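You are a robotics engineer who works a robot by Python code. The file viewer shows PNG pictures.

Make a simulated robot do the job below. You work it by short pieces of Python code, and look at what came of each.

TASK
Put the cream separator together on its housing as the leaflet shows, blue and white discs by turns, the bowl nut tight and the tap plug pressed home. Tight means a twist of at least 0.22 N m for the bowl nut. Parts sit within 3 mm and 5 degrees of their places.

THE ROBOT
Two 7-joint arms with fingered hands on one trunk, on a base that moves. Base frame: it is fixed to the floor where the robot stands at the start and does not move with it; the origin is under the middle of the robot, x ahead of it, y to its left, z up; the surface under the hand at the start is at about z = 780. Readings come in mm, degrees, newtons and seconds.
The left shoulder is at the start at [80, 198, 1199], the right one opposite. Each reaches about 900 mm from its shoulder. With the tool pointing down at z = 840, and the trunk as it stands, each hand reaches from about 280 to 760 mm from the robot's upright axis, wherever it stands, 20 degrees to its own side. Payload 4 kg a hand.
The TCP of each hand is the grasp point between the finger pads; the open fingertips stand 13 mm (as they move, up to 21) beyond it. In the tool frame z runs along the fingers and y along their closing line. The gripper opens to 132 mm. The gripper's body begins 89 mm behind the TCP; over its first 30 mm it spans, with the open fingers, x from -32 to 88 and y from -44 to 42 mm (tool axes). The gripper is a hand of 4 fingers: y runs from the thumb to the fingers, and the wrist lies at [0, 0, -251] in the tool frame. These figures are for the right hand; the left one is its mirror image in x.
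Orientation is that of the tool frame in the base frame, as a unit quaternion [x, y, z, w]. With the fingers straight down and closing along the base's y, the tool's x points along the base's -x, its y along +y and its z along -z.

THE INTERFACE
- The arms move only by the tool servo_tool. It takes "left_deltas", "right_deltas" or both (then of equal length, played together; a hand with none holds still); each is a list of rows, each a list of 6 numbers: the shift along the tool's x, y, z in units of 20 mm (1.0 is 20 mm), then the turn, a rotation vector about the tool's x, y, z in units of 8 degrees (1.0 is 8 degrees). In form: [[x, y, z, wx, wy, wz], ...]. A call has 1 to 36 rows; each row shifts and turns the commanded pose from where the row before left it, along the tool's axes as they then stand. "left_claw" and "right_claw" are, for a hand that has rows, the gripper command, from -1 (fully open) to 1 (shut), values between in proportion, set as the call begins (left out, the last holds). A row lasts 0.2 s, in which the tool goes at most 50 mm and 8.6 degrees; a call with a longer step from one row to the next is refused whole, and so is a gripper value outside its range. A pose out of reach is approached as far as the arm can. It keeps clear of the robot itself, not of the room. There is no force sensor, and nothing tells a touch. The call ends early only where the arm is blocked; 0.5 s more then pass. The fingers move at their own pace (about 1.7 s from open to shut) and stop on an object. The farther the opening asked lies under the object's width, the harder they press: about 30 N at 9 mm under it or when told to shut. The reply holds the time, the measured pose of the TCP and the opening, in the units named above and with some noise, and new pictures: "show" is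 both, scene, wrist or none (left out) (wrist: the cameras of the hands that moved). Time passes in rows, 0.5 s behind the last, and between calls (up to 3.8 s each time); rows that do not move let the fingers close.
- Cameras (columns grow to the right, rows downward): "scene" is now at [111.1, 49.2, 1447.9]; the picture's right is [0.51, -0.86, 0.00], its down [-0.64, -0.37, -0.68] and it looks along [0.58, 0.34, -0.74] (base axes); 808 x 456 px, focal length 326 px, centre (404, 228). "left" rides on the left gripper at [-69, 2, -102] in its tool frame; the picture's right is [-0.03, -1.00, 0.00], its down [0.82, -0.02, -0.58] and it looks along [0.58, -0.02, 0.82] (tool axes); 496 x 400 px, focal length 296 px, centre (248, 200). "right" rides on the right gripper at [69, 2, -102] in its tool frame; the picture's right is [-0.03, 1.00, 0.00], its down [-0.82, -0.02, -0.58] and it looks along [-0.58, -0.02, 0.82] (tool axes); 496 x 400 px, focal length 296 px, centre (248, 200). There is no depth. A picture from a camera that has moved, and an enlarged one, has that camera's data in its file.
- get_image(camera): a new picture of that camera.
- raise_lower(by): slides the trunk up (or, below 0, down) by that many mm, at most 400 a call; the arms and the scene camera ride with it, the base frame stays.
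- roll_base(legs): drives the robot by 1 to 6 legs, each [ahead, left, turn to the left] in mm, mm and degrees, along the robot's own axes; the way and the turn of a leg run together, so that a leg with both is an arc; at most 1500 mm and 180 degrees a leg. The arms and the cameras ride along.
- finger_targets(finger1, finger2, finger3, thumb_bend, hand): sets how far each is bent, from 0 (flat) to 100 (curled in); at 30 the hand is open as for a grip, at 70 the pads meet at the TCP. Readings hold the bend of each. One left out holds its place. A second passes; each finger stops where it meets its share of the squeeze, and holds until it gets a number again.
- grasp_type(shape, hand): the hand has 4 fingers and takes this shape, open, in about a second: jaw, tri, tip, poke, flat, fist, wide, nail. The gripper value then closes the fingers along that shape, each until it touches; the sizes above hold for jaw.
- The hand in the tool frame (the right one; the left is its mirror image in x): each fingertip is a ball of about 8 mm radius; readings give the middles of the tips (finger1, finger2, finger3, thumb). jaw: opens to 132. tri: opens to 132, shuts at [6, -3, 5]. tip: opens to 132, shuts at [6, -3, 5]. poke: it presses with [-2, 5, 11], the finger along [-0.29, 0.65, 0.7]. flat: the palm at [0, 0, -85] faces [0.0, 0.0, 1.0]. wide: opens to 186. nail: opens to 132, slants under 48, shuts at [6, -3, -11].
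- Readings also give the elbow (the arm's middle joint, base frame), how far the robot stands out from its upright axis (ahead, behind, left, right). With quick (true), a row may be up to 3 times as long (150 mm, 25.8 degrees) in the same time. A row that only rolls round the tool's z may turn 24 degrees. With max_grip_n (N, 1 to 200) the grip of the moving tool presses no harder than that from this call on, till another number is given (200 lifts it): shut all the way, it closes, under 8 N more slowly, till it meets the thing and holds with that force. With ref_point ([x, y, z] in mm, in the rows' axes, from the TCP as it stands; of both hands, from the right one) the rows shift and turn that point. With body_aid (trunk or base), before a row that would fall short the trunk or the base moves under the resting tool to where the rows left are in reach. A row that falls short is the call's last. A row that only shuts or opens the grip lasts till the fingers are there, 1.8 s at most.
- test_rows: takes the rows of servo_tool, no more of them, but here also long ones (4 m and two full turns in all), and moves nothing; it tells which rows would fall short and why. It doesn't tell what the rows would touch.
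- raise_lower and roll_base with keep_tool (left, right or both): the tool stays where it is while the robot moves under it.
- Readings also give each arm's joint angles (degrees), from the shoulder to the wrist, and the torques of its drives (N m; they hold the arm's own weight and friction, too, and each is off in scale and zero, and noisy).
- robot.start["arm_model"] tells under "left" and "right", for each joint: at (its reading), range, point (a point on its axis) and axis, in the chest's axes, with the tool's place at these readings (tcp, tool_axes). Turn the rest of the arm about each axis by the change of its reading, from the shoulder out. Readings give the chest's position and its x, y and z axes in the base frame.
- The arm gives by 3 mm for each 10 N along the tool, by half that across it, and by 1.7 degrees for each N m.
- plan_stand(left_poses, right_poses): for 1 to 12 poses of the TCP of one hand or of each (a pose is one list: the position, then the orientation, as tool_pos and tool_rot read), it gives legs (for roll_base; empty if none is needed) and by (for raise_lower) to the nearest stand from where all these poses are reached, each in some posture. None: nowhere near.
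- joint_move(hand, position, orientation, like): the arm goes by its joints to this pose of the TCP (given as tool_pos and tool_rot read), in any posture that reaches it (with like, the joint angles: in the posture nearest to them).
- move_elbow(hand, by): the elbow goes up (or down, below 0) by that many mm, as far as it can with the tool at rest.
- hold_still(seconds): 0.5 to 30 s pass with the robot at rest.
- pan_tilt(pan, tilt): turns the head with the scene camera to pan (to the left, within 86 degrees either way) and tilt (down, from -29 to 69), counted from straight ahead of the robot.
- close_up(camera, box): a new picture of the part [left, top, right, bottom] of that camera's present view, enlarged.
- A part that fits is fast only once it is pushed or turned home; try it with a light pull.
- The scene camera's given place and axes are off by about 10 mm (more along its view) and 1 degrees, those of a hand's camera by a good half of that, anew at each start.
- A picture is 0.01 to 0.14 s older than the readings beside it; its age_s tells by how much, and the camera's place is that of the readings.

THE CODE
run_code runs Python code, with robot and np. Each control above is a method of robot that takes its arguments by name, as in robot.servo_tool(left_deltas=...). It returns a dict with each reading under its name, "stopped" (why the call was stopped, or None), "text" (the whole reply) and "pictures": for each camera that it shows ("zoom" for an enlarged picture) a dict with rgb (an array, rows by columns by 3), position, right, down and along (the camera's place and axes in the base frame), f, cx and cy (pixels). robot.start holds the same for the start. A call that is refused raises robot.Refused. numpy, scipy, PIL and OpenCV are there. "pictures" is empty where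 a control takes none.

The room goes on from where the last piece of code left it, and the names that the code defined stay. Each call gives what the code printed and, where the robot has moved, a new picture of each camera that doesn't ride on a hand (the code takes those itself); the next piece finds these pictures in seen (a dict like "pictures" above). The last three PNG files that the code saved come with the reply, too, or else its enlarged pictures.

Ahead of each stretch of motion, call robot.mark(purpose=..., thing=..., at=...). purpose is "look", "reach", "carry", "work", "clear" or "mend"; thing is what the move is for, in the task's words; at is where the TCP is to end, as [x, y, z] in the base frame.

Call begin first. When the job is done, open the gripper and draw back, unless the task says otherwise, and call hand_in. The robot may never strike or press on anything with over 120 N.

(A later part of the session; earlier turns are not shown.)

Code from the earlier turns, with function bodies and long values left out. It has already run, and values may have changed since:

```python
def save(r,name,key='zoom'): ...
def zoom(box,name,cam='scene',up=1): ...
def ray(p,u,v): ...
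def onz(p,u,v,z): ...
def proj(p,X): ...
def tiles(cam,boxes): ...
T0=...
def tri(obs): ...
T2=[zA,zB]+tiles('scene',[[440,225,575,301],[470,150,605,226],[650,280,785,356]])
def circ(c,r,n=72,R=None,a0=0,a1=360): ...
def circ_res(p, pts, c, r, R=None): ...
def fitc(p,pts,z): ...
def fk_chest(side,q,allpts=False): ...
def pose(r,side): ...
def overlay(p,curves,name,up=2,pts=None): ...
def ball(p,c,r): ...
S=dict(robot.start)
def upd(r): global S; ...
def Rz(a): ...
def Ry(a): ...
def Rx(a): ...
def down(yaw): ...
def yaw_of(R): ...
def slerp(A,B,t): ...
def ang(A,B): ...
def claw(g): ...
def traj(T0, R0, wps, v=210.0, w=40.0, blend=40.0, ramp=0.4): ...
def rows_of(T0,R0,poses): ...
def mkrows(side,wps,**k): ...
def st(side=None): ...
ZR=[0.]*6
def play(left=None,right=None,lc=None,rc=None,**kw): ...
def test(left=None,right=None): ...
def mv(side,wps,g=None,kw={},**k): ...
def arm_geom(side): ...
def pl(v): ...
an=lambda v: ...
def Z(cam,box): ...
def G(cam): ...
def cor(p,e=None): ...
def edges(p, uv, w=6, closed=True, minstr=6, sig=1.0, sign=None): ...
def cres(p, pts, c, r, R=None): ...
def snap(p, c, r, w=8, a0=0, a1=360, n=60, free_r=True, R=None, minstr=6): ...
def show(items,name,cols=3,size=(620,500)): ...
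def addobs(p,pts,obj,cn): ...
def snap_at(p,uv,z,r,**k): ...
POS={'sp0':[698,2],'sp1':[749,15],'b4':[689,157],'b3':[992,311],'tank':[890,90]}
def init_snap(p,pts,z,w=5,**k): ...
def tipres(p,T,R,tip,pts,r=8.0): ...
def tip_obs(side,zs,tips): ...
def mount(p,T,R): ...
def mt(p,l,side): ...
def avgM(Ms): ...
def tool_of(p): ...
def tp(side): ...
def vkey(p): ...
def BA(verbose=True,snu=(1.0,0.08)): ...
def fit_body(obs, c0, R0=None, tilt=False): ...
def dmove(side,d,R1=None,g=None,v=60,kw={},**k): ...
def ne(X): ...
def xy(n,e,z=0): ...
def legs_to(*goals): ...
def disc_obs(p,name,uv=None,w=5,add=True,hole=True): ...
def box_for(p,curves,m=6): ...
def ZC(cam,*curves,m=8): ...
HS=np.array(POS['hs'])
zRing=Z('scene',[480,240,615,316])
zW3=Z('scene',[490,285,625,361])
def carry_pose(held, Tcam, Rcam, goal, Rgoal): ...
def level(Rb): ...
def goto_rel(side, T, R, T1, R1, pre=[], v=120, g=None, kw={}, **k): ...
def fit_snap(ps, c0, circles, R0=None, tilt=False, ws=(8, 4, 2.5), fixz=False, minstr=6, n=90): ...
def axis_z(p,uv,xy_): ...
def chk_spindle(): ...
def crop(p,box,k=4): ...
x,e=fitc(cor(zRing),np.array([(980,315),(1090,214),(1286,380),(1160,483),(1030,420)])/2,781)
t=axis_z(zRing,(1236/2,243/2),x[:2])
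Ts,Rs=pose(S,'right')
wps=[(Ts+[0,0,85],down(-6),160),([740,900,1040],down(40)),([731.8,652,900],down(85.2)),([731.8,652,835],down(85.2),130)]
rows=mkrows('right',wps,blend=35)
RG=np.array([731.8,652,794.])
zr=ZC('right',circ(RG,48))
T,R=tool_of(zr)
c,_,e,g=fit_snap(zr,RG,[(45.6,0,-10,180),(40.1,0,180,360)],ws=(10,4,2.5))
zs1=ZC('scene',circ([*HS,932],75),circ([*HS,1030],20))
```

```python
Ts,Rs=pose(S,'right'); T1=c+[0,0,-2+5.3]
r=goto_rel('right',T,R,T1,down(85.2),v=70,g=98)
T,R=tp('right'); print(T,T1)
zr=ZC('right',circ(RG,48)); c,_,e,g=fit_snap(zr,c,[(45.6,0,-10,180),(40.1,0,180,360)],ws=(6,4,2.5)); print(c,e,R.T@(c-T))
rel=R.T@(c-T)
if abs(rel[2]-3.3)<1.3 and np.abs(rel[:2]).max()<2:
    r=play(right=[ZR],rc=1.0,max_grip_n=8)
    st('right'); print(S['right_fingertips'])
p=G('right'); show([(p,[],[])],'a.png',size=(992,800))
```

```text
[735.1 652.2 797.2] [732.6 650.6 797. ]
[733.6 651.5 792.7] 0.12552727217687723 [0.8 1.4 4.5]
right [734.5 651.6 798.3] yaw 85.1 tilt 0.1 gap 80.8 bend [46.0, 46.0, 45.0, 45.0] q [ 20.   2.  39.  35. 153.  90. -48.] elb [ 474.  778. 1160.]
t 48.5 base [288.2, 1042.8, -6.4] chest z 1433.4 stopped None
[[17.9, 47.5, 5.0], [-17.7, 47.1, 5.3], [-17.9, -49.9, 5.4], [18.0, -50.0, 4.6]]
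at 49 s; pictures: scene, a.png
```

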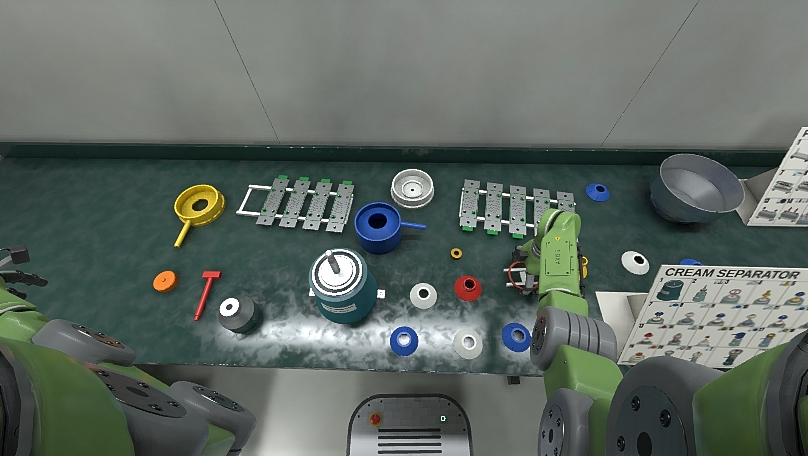

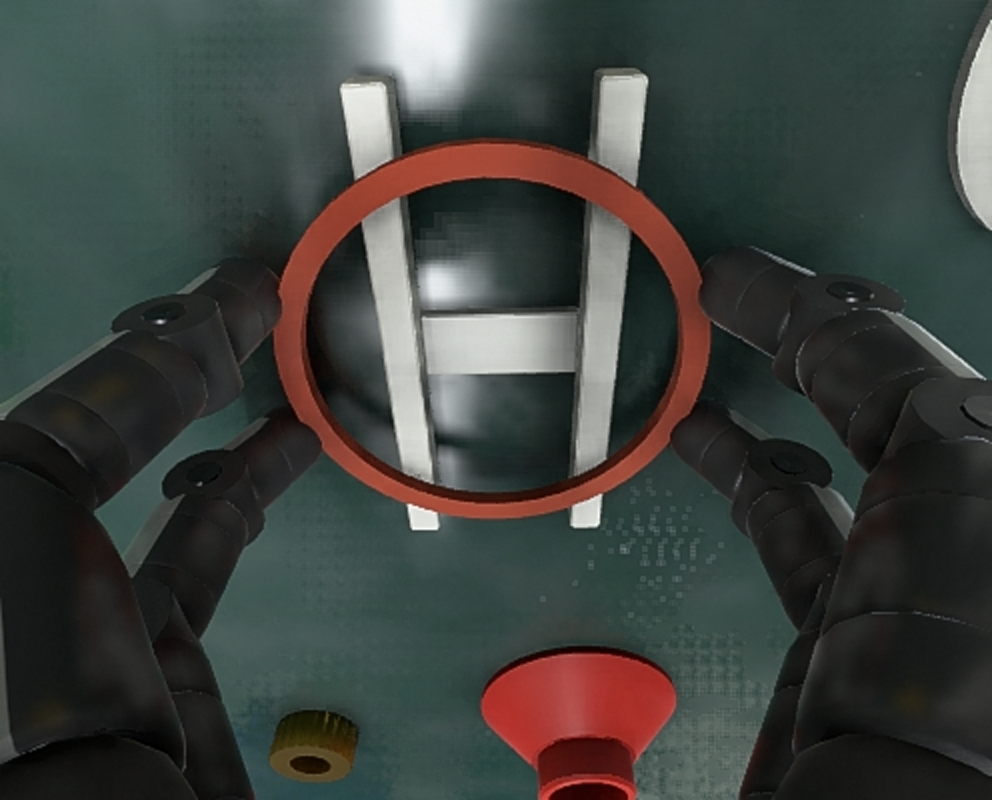

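```python
robot.mark(purpose="carry", thing="rubber ring onto bowl base", at=[748,1164,950])
Ts,Rs=pose(S,'right')
wps=[(Ts+[0,0,70],Rs,110),([742,950,1050],down(70)),([748,1164,1075],down(60)),([748,1164,968],down(60),130)]
rows=mkrows('right',wps,blend=28); test(right=rows)
r=play(right=rows); st('right')
zr=Z('right',[110,20,390,280]); T,R=tool_of(zr)
c,Rr_,e,g=fit_snap(zr,T+R@[0,-1,4],[(45.6,0,-35,155),(40.1,0,155,335)],ws=(8,4,2.5),tilt=True); print('ring',c,np.degrees(Rr_[:2,2]),e,R.T@(c-T))
zh=Z('right',[100,0,400,260])
ch,_,e1,g1=fit_snap(zh,[*HS,931.6],[(55.74,0),(61.25,0.2),(46.1,-2.2)],ws=(5,3,2)); print('housing',ch,e1)
show([(zr,[x[1] for x in g],[]),(zh,[x[1] for x in g1],[])],'a.png',size=(992,800))
```

```text
right 23 every row is in reach
right fingertips at the last pose, as now bent (base frame): [[695.0, 1172.0, 964.0], [713.0, 1204.0, 964.0], [797.0, 1156.0, 964.0], [779.0, 1125.0, 964.0]]
right [ 745.3 1164.9  969.6] yaw 60.3 tilt 0.3 gap 79.9 bend [46.0, 47.0, 46.0, 46.0] q [-46.  18.  34.  49. 135. 127.  24.] elb [ 507.  968. 1198.]
t 54.3 base [288.2, 1042.8, -6.4] chest z 1431.6 stopped None
ring [ 745.4 1162.1  963. ] [0.  0.3] 0.16253915293947085 [ 1.5 -0.8  4.3]
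housing [ 748.9 1162.4  931.3] 0.2145405866209189
at 54 s; pictures: scene, a.png
```

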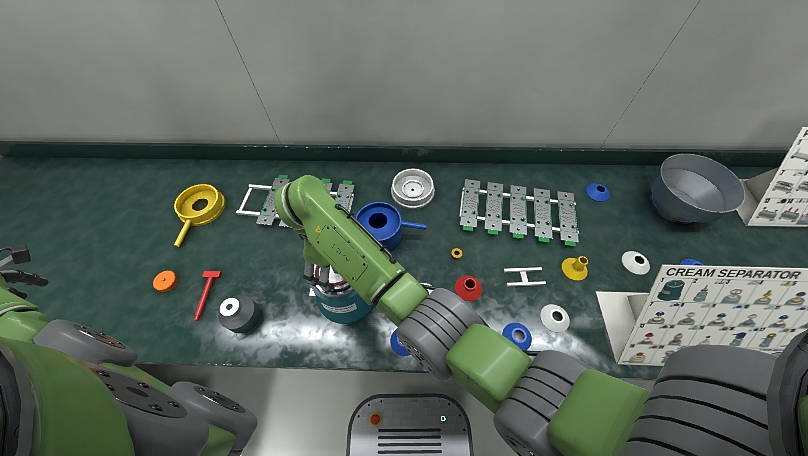

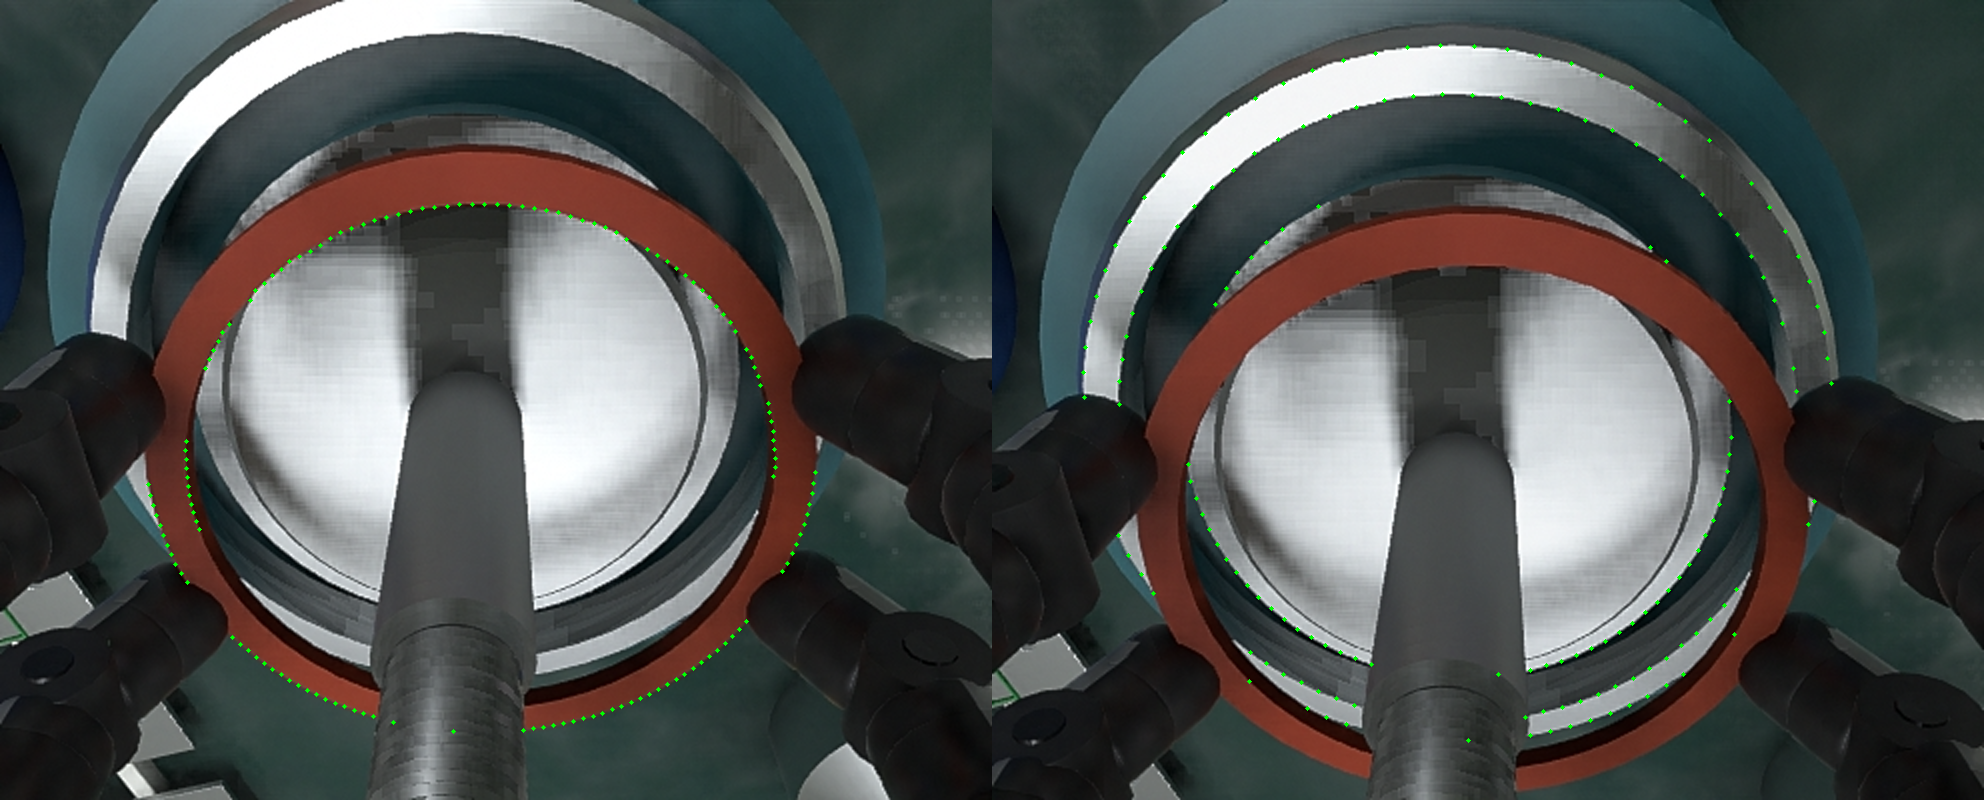

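```python
held=R.T@(c-T)
d=ch-c; r=dmove('right',[d[0],d[1],-20.3],v=40)
def housing_in(cam,extra=[],c0=None):
    zh=ZC(cam,circ([*HS,932],64))
    ch,_,e1,g1=fit_snap(zh,[*HS,931.6] if c0 is None else c0,[(55.74,0),(61.25,0.2)]+extra,ws=(8,4,2)); return ch,e1,zh,g1
zr=Z('right',[110,20,390,280]); T,R=tool_of(zr)
c,Rr_,e,g=fit_snap(zr,T+R@held,[(45.6,0,-35,155),(40.1,0,155,335)],ws=(4,2.5),tilt=True); print('ring',c,np.degrees(Rr_[:2,2]),e,R.T@(c-T))
ch,e1,zh,g1=housing_in('right'); print('housing',ch,e1,'need',ch-c)
show([(zh,[x[1] for x in g1],[])],'a.png',size=(992,800))
```

```text
ring [ 747.3 1163.9  944.9] [0.4 0.4] 0.14870939793962684 [ 1.6 -0.9  4.3]
housing [ 747.7 1164.3  932.9] 0.205949089324355 need [  0.4   0.4 -12. ]
at 56 s; pictures: scene, a.png
```

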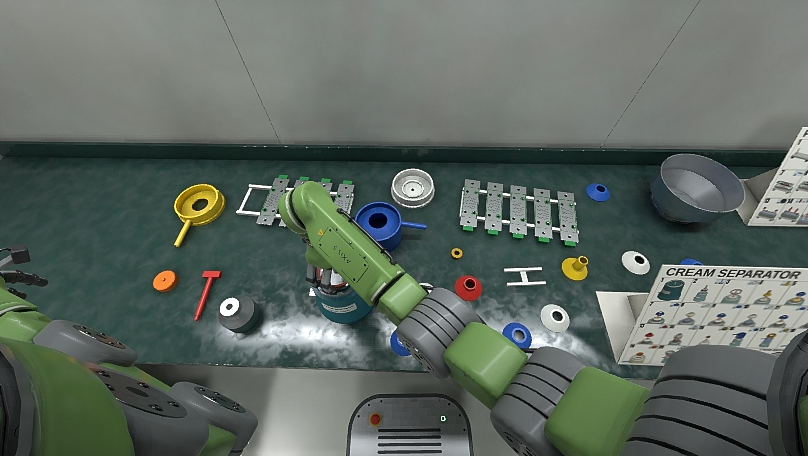

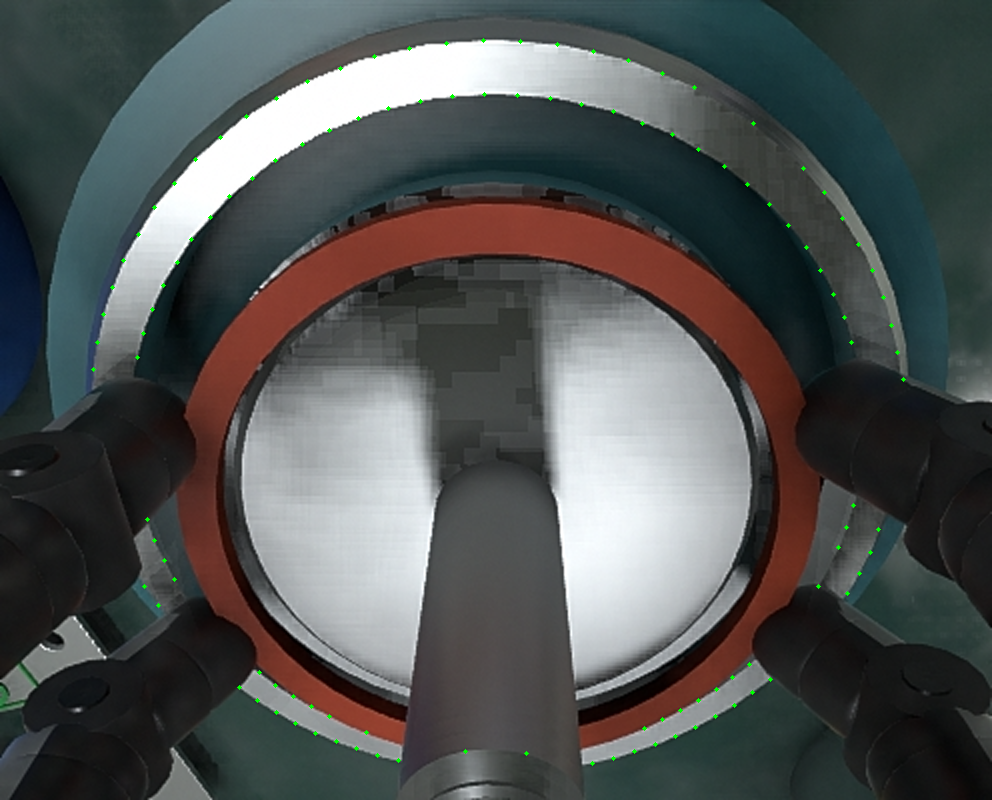

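```python
r=dmove('right',[0.4,0.4,-1.5],v=15)
r=play(right=[ZR],rc=claw(96))
st('right')
ch,e1,zh,g1=housing_in('right')
c,Rr_,e,g=fit_snap(zh,ch+[0,0,1.8],[(45.6,0,-35,155),(40.1,0,155,335)],ws=(8,4,2.5),tilt=True); print('ring-housing',c-ch,np.degrees(Rr_[:2,2]),e)
show([(zh,[x[1] for x in g],[])],'a.png',size=(992,800))
```

```text
right [ 746.8 1167.7  947.9] yaw 60.5 tilt 0.3 gap 93.9 bend [41.0, 41.0, 43.0, 41.0] q [-46.  20.  30.  48. 138. 122.  27.] elb [ 508.  970. 1194.]
t 58.8 base [288.1, 1042.8, -6.4] chest z 1430.4 stopped None
ring-housing [-1.5  0.8  1.6] [-1.8  5.2] 0.17884625811904703
at 59 s; pictures: scene, a.png
```

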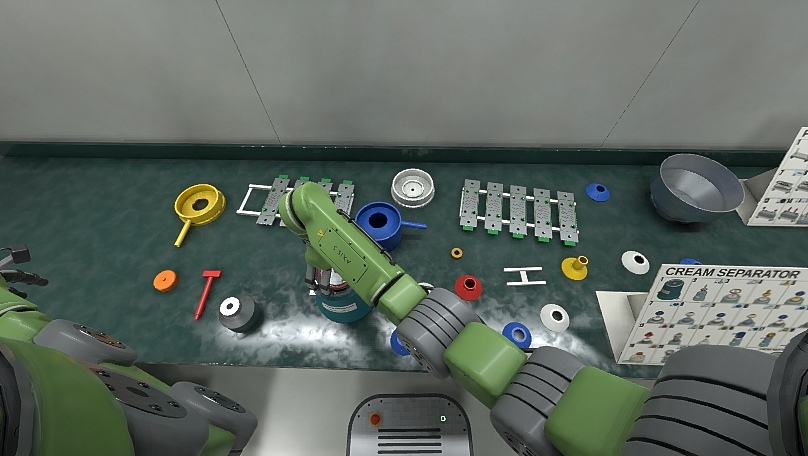

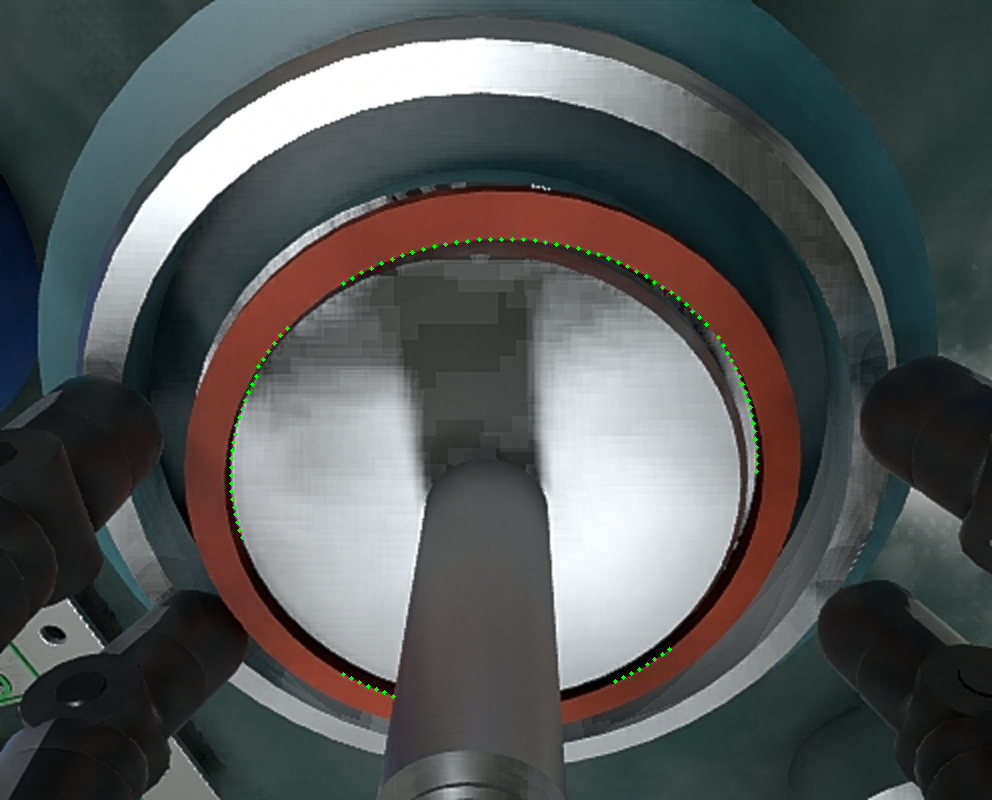

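```python
ch,e1,zh,g1=housing_in('right')
za=Z('right',[120,50,260,260]); zb=Z('right',[240,50,380,260])
zs1=ZC('scene',circ([*HS,932],62))
show([(zh,[],[circ(ch+[0,0,1.8],45.6),circ(ch+[0,0,1.8],40.1)]),(zs1,[],[])],'a.png',size=(992,800))
show([(za,[],[]),(zb,[],[])],'b.png',size=(992,800))
```

```text
at 59 s; pictures: a.png, b.png
```

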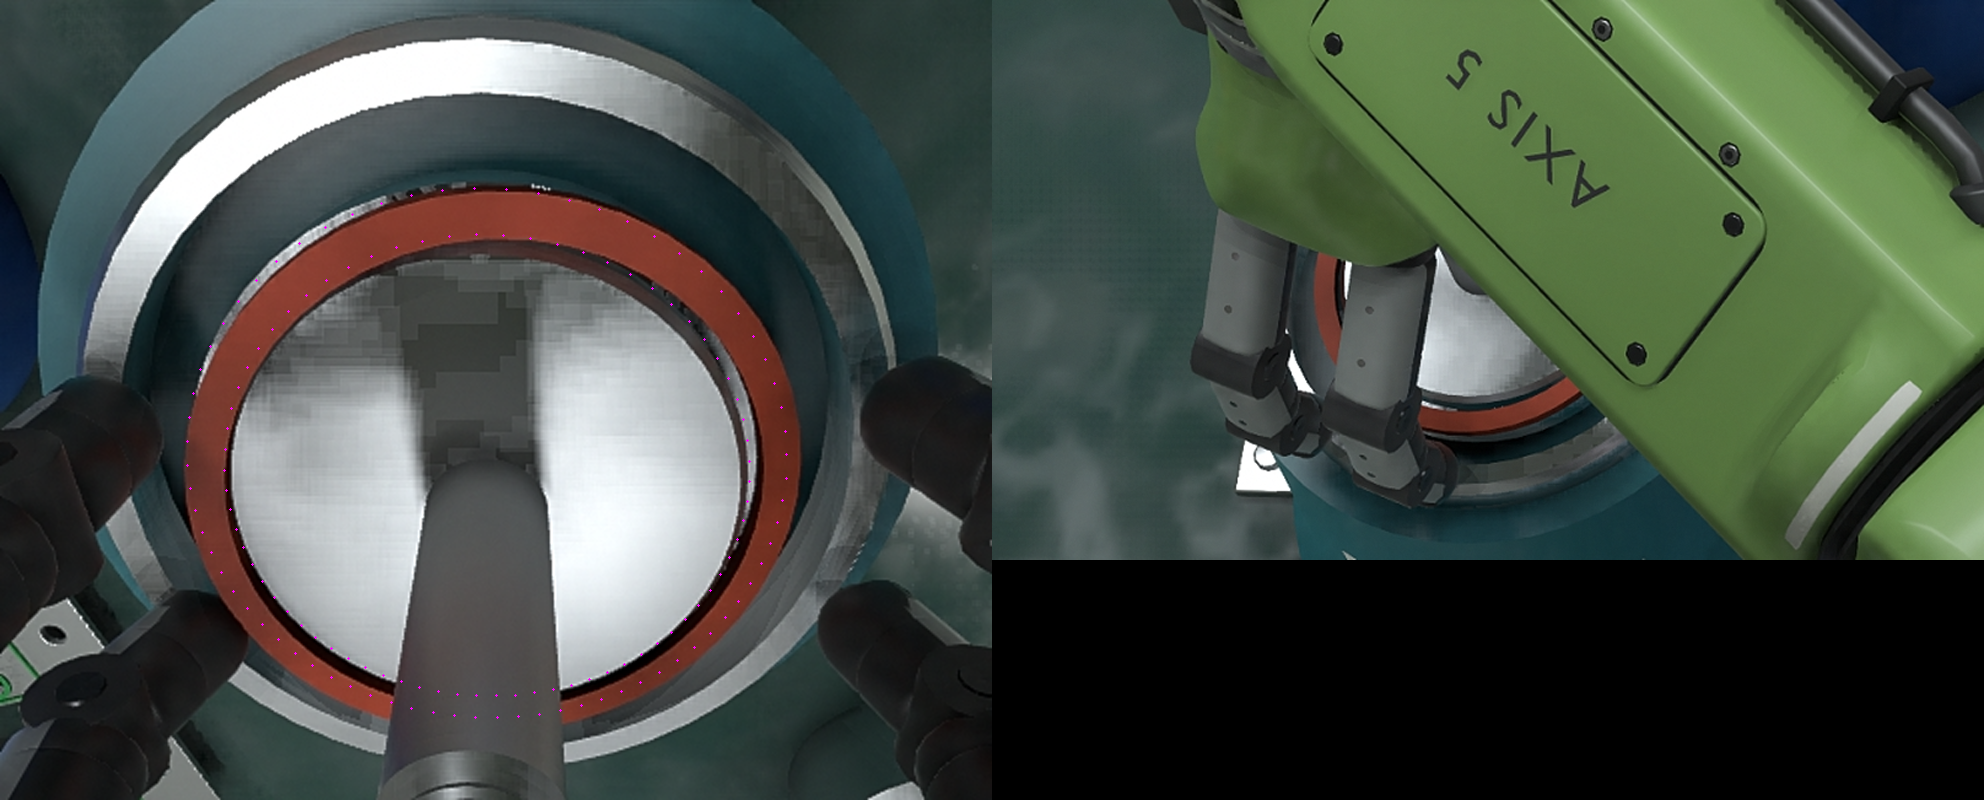

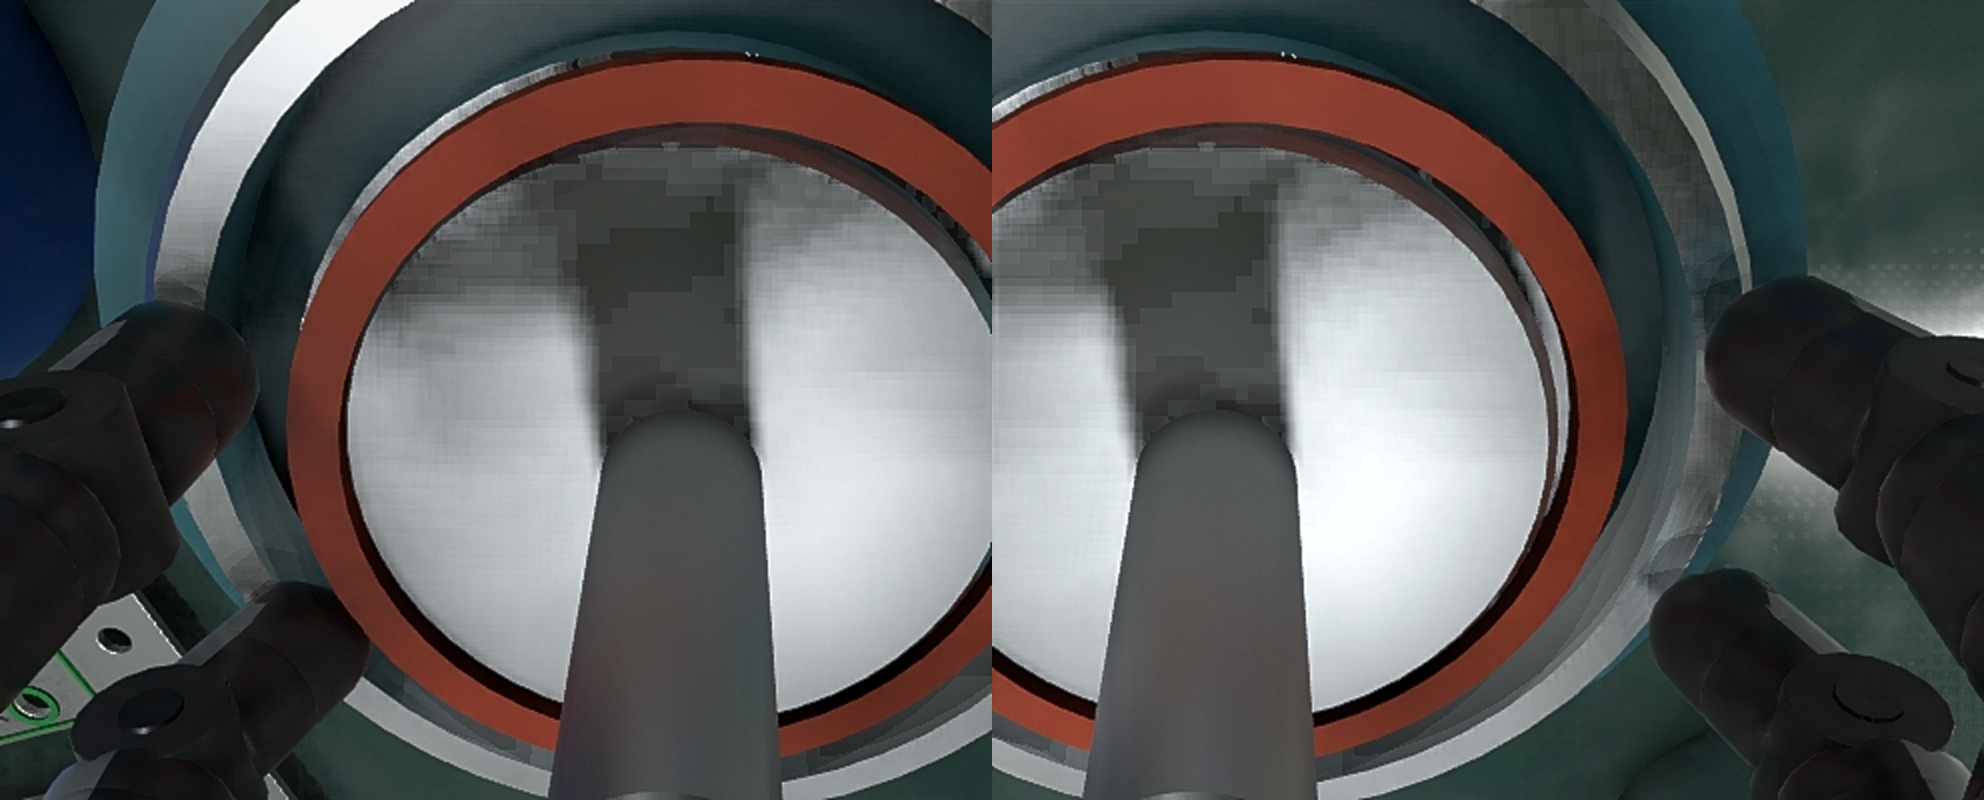

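```python
po=np.array([(186,470),(500,191),(800,450),(640,688),(320,697),(245,310),(720,271),(385,207)])/2
pi=np.array([(227,470),(500,239),(762,460),(620,685),(340,672),(300,314),(700,316)])/2
c,Rr_,e=fit_body([(zh,po,45.6,0),(zh,pi,40.1,0)],ch+[0,0,3],tilt=True); print(c-ch,np.degrees(Rr_[:2,2]),e)
c,Rr_,e,g=fit_snap(zh,c,[(45.6,0),(40.1,0)],R0=Rr_,ws=(2.5,2),tilt=True,minstr=4); print(c-ch,np.degrees(Rr_[:2,2]),e)
print(S['right_fingertips']); T,R=tool_of(zh); print([T+R@f-ch for f in np.array(S['right_fingertips'])])
show([(zh,[x[1] for x in g],[])],'a.png',size=(992,800))
```

```text
[-1.9  0.7  5.5] [-4.4  1.9] 0.38578422526249756
[-1.8  0.6  5.8] [-3.6  2. ] 0.14252300238213228
[[17.7, 56.0, 5.1], [-17.9, 56.2, 4.7], [-18.4, -52.3, 6.4], [17.7, -56.1, 5.1]]
[array([-60. ,  15.1,  10.2]), array([-42.6,  46.1,  10.5]), array([52. , -6.9,  8.3]), array([ 37.6, -40.2,   9.7])]
at 59 s; pictures: a.png
```

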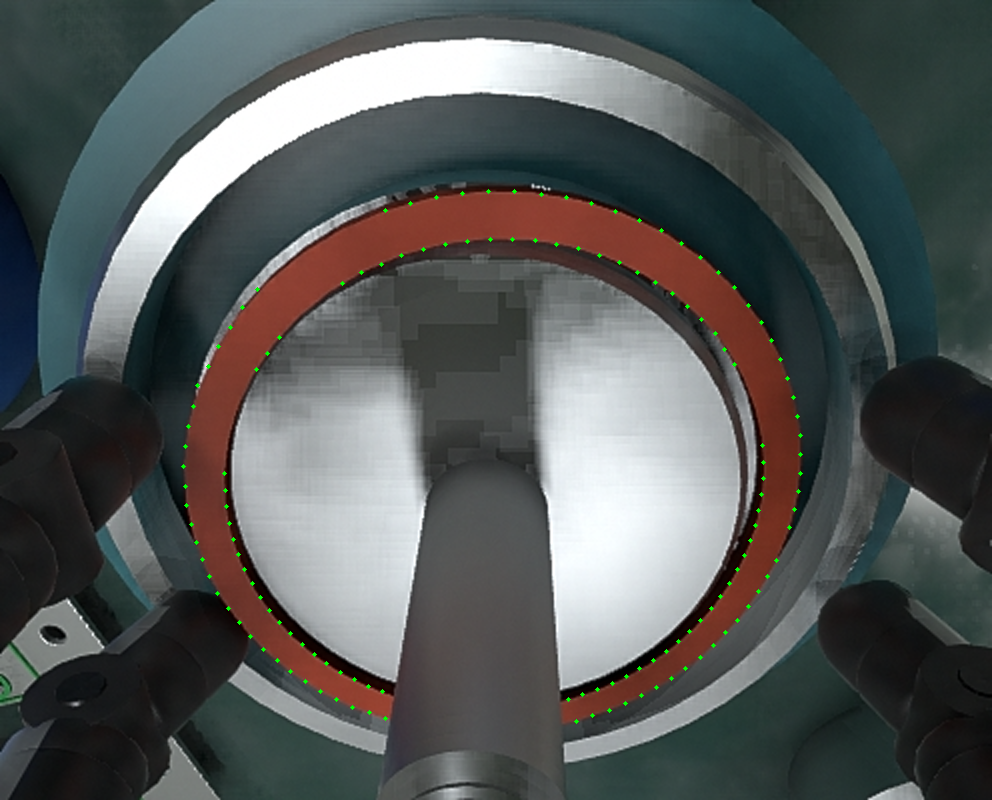

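```python
robot.mark(purpose="mend", thing="rubber ring", at=[748,1164,953])
T,R=tool_of(zh); print(T-ch)
d=ch-T
r=dmove('right',[d[0],d[1],12],v=50)
r=play(right=[ZR],rc=claw(30))
ch,e1,zh,g1=housing_in('right'); T,R=tool_of(zh); print(T-ch,S['right_fingertips'])
d=ch+[0,0,21]-T
r=dmove('right',d,v=25)
ch,e1,zh,g1=housing_in('right'); T,R=tool_of(zh); print(T-ch,S['right_fingertips'])
show([(zh,[],[])],'a.png',size=(992,800))
```

```text
[-2.5  2.9 15. ]
[ 2.9 -1.2 26.6] [[18.3, 20.9, 5.3], [-18.4, 21.4, 4.9], [-18.1, -21.6, 4.6], [18.6, -21.7, 4.9]]
[-0.3 -0.6 20.5] [[17.5, 22.6, 4.8], [-17.6, 22.9, 4.8], [-17.9, -22.2, 4.9], [18.6, -21.7, 4.9]]
at 63 s; pictures: scene, a.png
```

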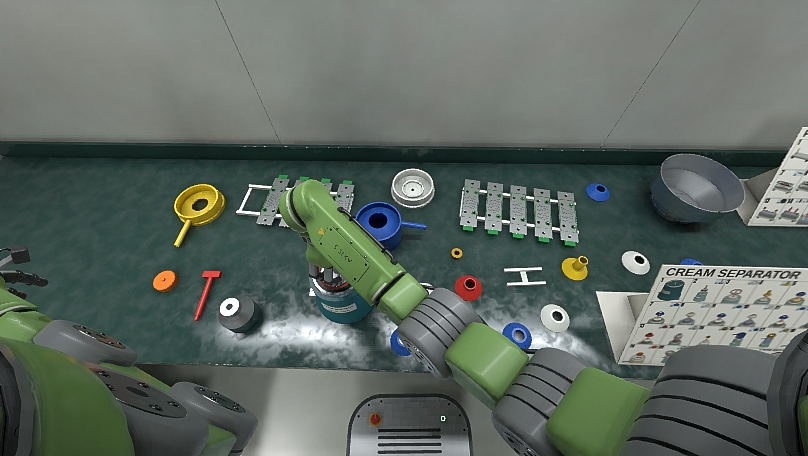

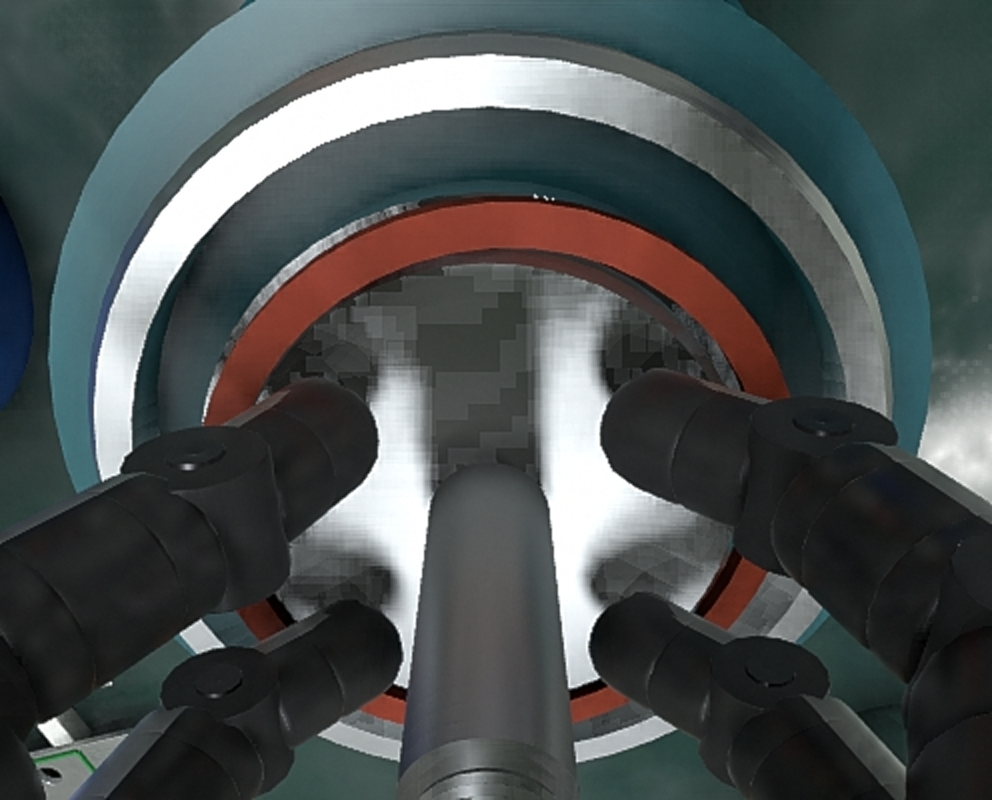

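```python
r=play(right=[ZR],rc=claw(58))
print(S['right_fingertips'])
ch,e1,zh,g1=housing_in('right'); T,R=tool_of(zh); print(T-ch)
for z0,R0 in ((1.8,np.eye(3)),(5.8,Rr_)):
    c2,R2,e,g=fit_snap(zh,ch+([0,0,z0] if z0<3 else [-1.8,0.6,z0]),[(45.6,0),(40.1,0)],R0=R0,ws=(2.5,2),tilt=True,minstr=4); print(c2-ch,np.degrees(R2[:2,2]),e,sum(len(x[1]) for x in g))
show([(zh,[],[circ(ch+[0,0,1.8],45.6),circ(ch+[0,0,1.8],40.1)])],'a.png',size=(992,800))
```

```text
[[18.0, 36.5, 4.6], [-18.1, 35.9, 4.7], [-18.2, -35.9, 4.9], [18.5, -35.3, 5.8]]
[-0.3 -0.4 20.6]
[-0.2  0.   2.2] [-0.8  0.6] 0.2597212633388689 92
[-2.1  0.7  6.1] [-4.3  3.3] 0.28778122491060687 22
at 64 s; pictures: scene, a.png
```

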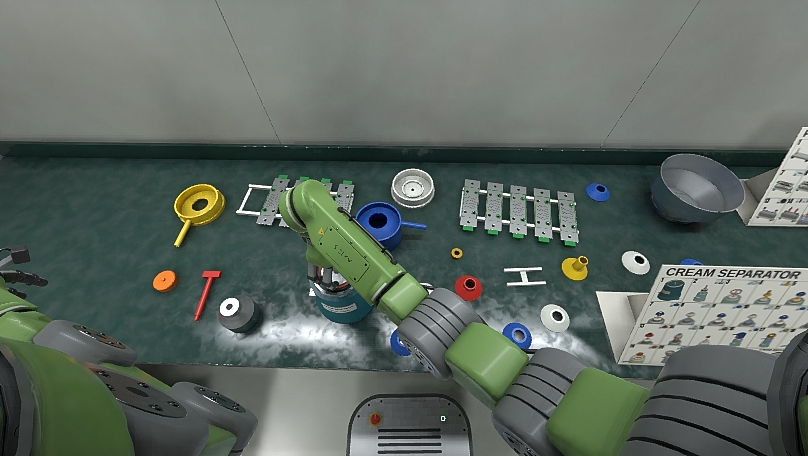

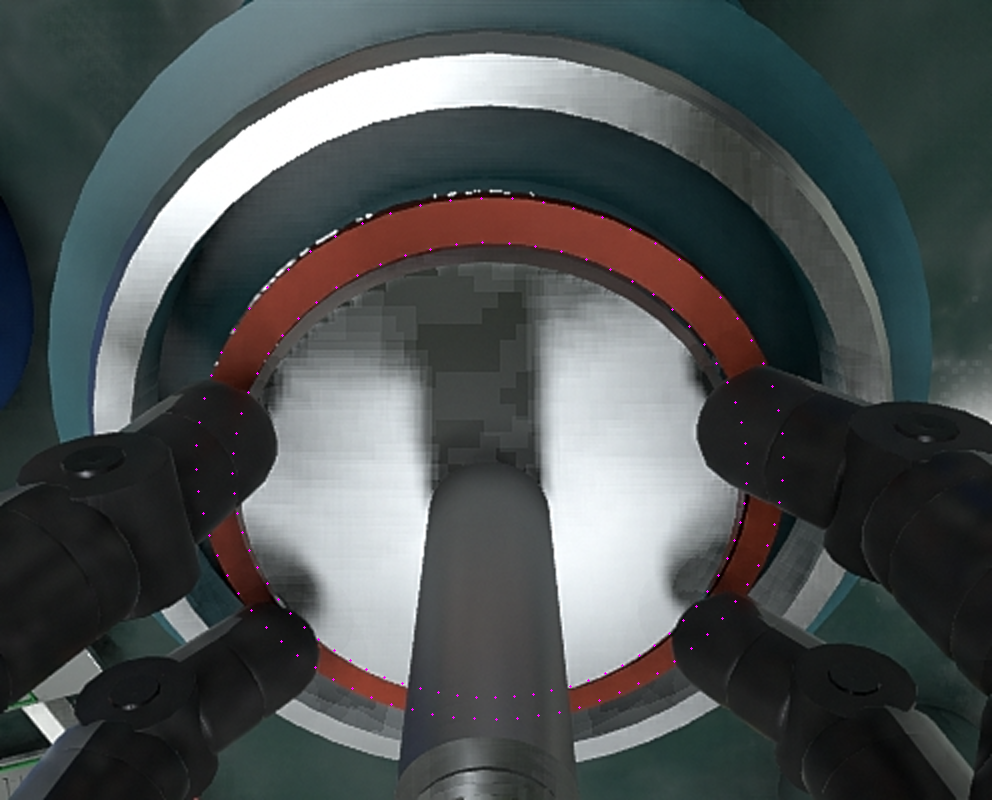

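```python
robot.mark(purpose="reach", thing="yellow distributor", at=[755,506,830])
Ts,Rs=pose(S,'right'); Rg=down(30); DI=np.array([739.4,497,837.7])
Tg=DI+[0,0,22]-Rg@[18,0,0]
wps=[(Ts+[0,0,125],Rs,170),([765,800,1050],down(40)),(Tg+[0,30,70],Rg),(Tg,Rg,120)]
rows=mkrows('right',wps,blend=25); test(right=rows)
r=play(right=rows,rc=claw(54)); st('right')
zd=ZC('right',circ([739.4,497,781],38),circ(DI,14)); T,R=tool_of(zd)
c,_,e,g=fit_snap(zd,[739.4,497,781],[(36,0),(9.9,56.7)],ws=(12,5,2.5)); print(c,e,R.T@(c-T))
zs1=ZC('scene',circ([*HS,932],65),circ([*HS,1030],15))
ch,_,e1,g1=fit_snap(zs1,[*HS,932],[(55.74,0),(61.25,0.2)],ws=(5,3,2),fixz=True); ct,_,e2,g2=fit_snap(zs1,[*HS,1029.9],[(6.3,0)],ws=(5,3,2),fixz=True); cr,Rr_,e3,g3=fit_snap(zs1,ch+[0,0,1.8],[(45.6,0),(40.1,0)],ws=(3,2),tilt=True)
print(ch,ct,cr,np.degrees(Rr_[:2,2]))
show([(zd,[x[1] for x in g],[]),(zs1,[x[1] for x in g2+g3],[])],'a.png',size=(992,800))
```

```text
right 25 every row is in reach
right fingertips at the last pose, as now bent (base frame): [[720.0, 528.0, 854.0], [751.0, 546.0, 854.0], [787.0, 483.0, 854.0], [756.0, 466.0, 854.0]]
right [752.7 503.9 859. ] yaw 29.9 tilt 0.3 gap 54.1 bend [54.0, 54.0, 54.0, 54.0] q [ 33.  27.  23.  30. 151.  96.  -8.] elb [ 524.  691. 1199.]
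t 69.6 base [288.1, 1042.8, -6.4] chest z 1426.9 stopped None
[740.2 497.2 781.8] 0.2582095756912073 [16.   1.1 75.5]
[ 747.9 1163.5  932. ] [ 748.2 1163.7 1029.9] [ 745.2 1162.8  939.6] [ 0.3 -0.1]
at 70 s; pictures: scene, a.png
```

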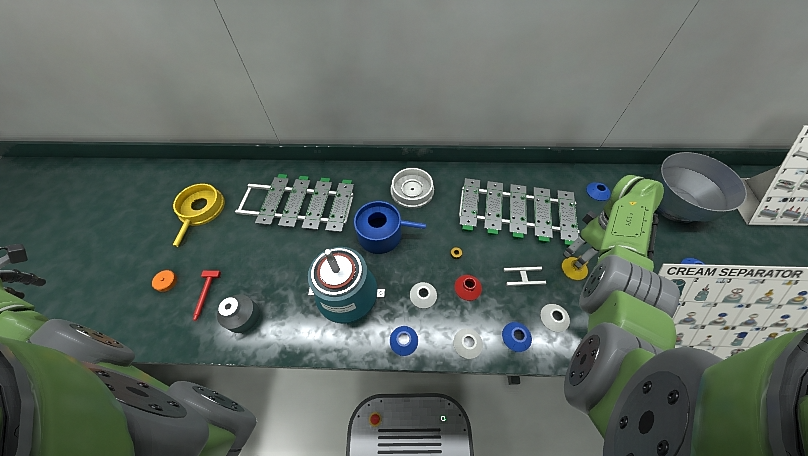

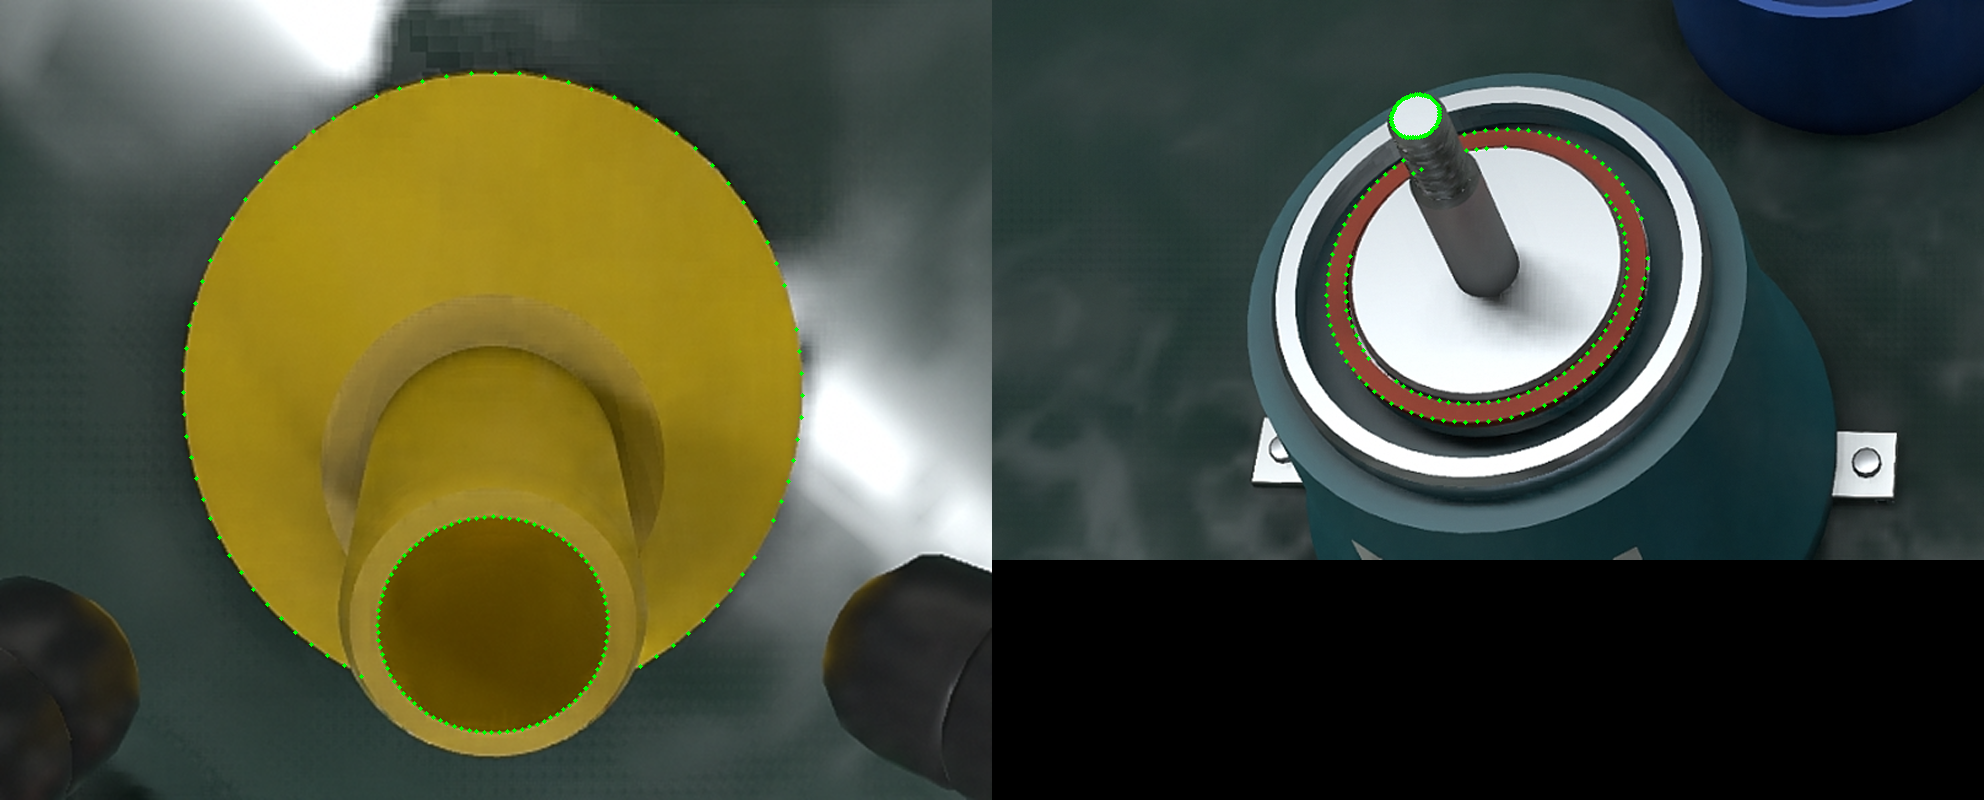

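```python
T1=c-R@[18,0,49]
r=goto_rel('right',T,R,T1,down(30),v=60,g=40)
zd=Z('right',[140,0,356,260]); T,R=tool_of(zd)
c,_,e,g=fit_snap(zd,c,[(36,0),(9.9,56.7)],ws=(8,4,2.5)); rel=R.T@(c-T); print(c,e,rel)
if abs(rel[0]-18)>1.3 or abs(rel[1])>2:
    r=dmove('right',R@[rel[0]-18,rel[1],0],v=20)
r=play(right=[ZR],rc=1.0,max_grip_n=14)
st('right'); print(S['right_fingertips'])
zd=Z('right',[140,0,356,260]); T,R=tool_of(zd)
c,Rb,e,g=fit_snap(zd,c,[(36,0),(9.9,56.7)],ws=(8,4,2.5),tilt=True); rel=R.T@(c-T); print(c,e,rel,np.degrees(Rb[:2,2]))
show([(zd,[x[1] for x in g],[])],'a.png',size=(992,800))
```

```text
[740.  499.4 781.4] 0.2218123749424284 [18.  -0.2 49.2]
right [753.6 508.1 831.7] yaw 30.1 tilt 0.2 gap 16.7 bend [62.0, 68.0, 68.0, 64.0] q [ 33.  32.  16.  26. 154.  89.  -6.] elb [ 531.  686. 1199.]
t 72.3 base [288.2, 1042.8, -6.4] chest z 1426.9 stopped None
[[17.7, 20.7, 6.1], [-17.9, 11.8, 4.7], [-17.2, -10.2, 6.4], [17.9, -19.0, 4.8]]
[739.2 500.4 781.4] 0.13657209810386745 [18.   0.9 49.1] [-0.2  0.1]
at 72 s; pictures: scene, a.png
```

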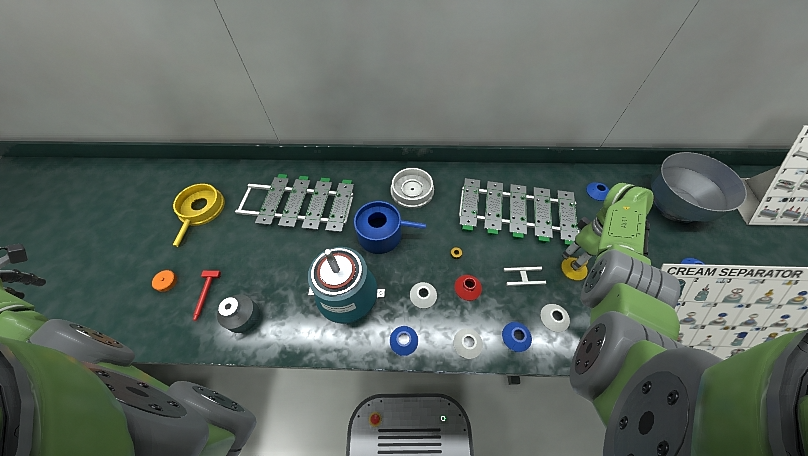

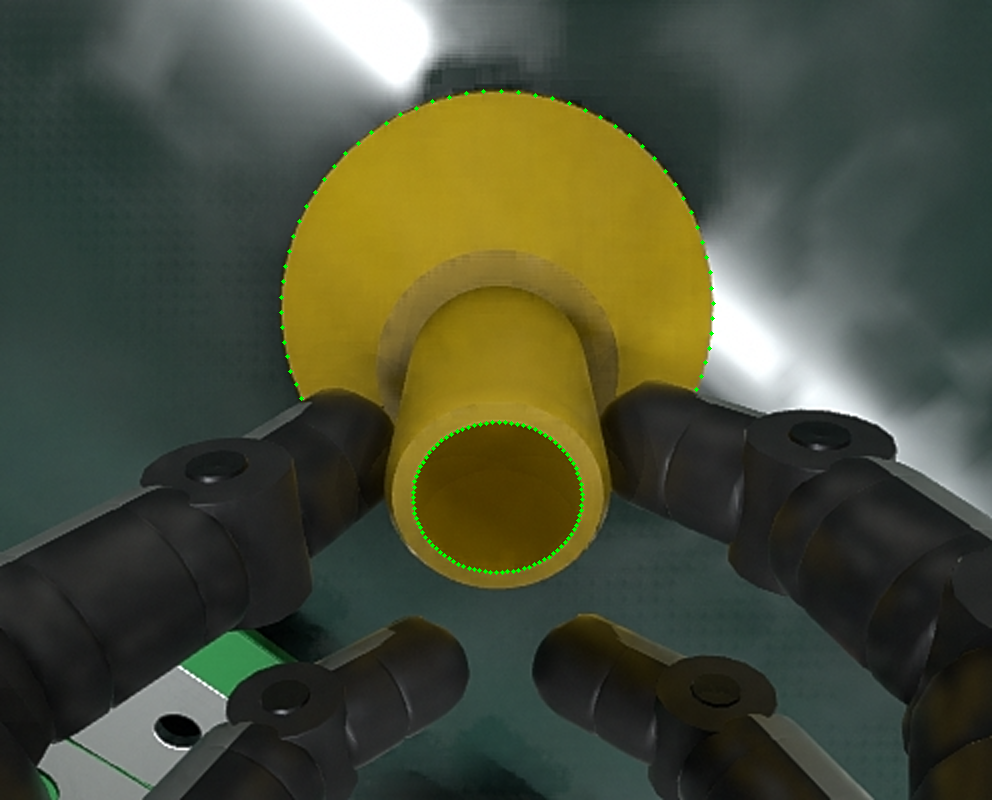

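```python
robot.mark(purpose="carry", thing="yellow distributor onto spindle", at=[764,1173,990])
held=(rel,R.T@Rb)
Ts,Rs=pose(S,'right'); Tg=np.array([*HS,1039.5])-Rs@rel
wps=[(Ts+[0,10,70],Rs,120),([760,900,1085],Rs),(Tg+[0,0,14],Rs),(Tg,Rs,50)]
rows=mkrows('right',wps,blend=30); test(right=rows)
r=play(right=rows); st('right')
def chk_dist(c0=None):
    zd=Z('right',[140,0,356,260]); T,R=tool_of(zd)
    c,Rb,e,g=fit_snap(zd,T+R@held[0],[(36,0),(9.9,56.7)],R0=R@held[1],ws=(8,4,2.5),tilt=True); print('dist',c,round(e,2),R.T@(c-T),np.degrees(Rb[:2,2]))
    ch,e1,zh,g1=housing_in('right'); print('housing',ch,round(e1,2),'need',ch-c)
    show([(zd,[x[1] for x in g],[]),(zh,[x[1] for x in g1],[])],'a.png',size=(992,800)); return c,Rb,ch
c,Rb,ch=chk_dist()
```

```text
right 23 every row is in reach
right fingertips at the last pose, as now bent (base frame): [[740.0, 1181.0, 1082.0], [776.0, 1191.0, 1083.0], [787.0, 1171.0, 1082.0], [760.0, 1146.0, 1083.0]]
right [ 766.8 1172.7 1088.2] yaw 30.4 tilt 0.3 gap 13.7 bend [64.0, 71.0, 72.0, 64.0] q [-45.  26.  39.  49. 115. 154.  33.] elb [ 540.  987. 1244.]
t 77.3 base [288.1, 1042.8, -6.4] chest z 1431.6 stopped None
dist [ 749.5 1164.3 1038.1] 0.14 [18.4  1.5 49.6] [ 1.5 -0.3]
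housing [ 749.  1163.9  932.8] 0.12 need [  -0.6   -0.4 -105.2]
at 77 s; pictures: scene, a.png
```

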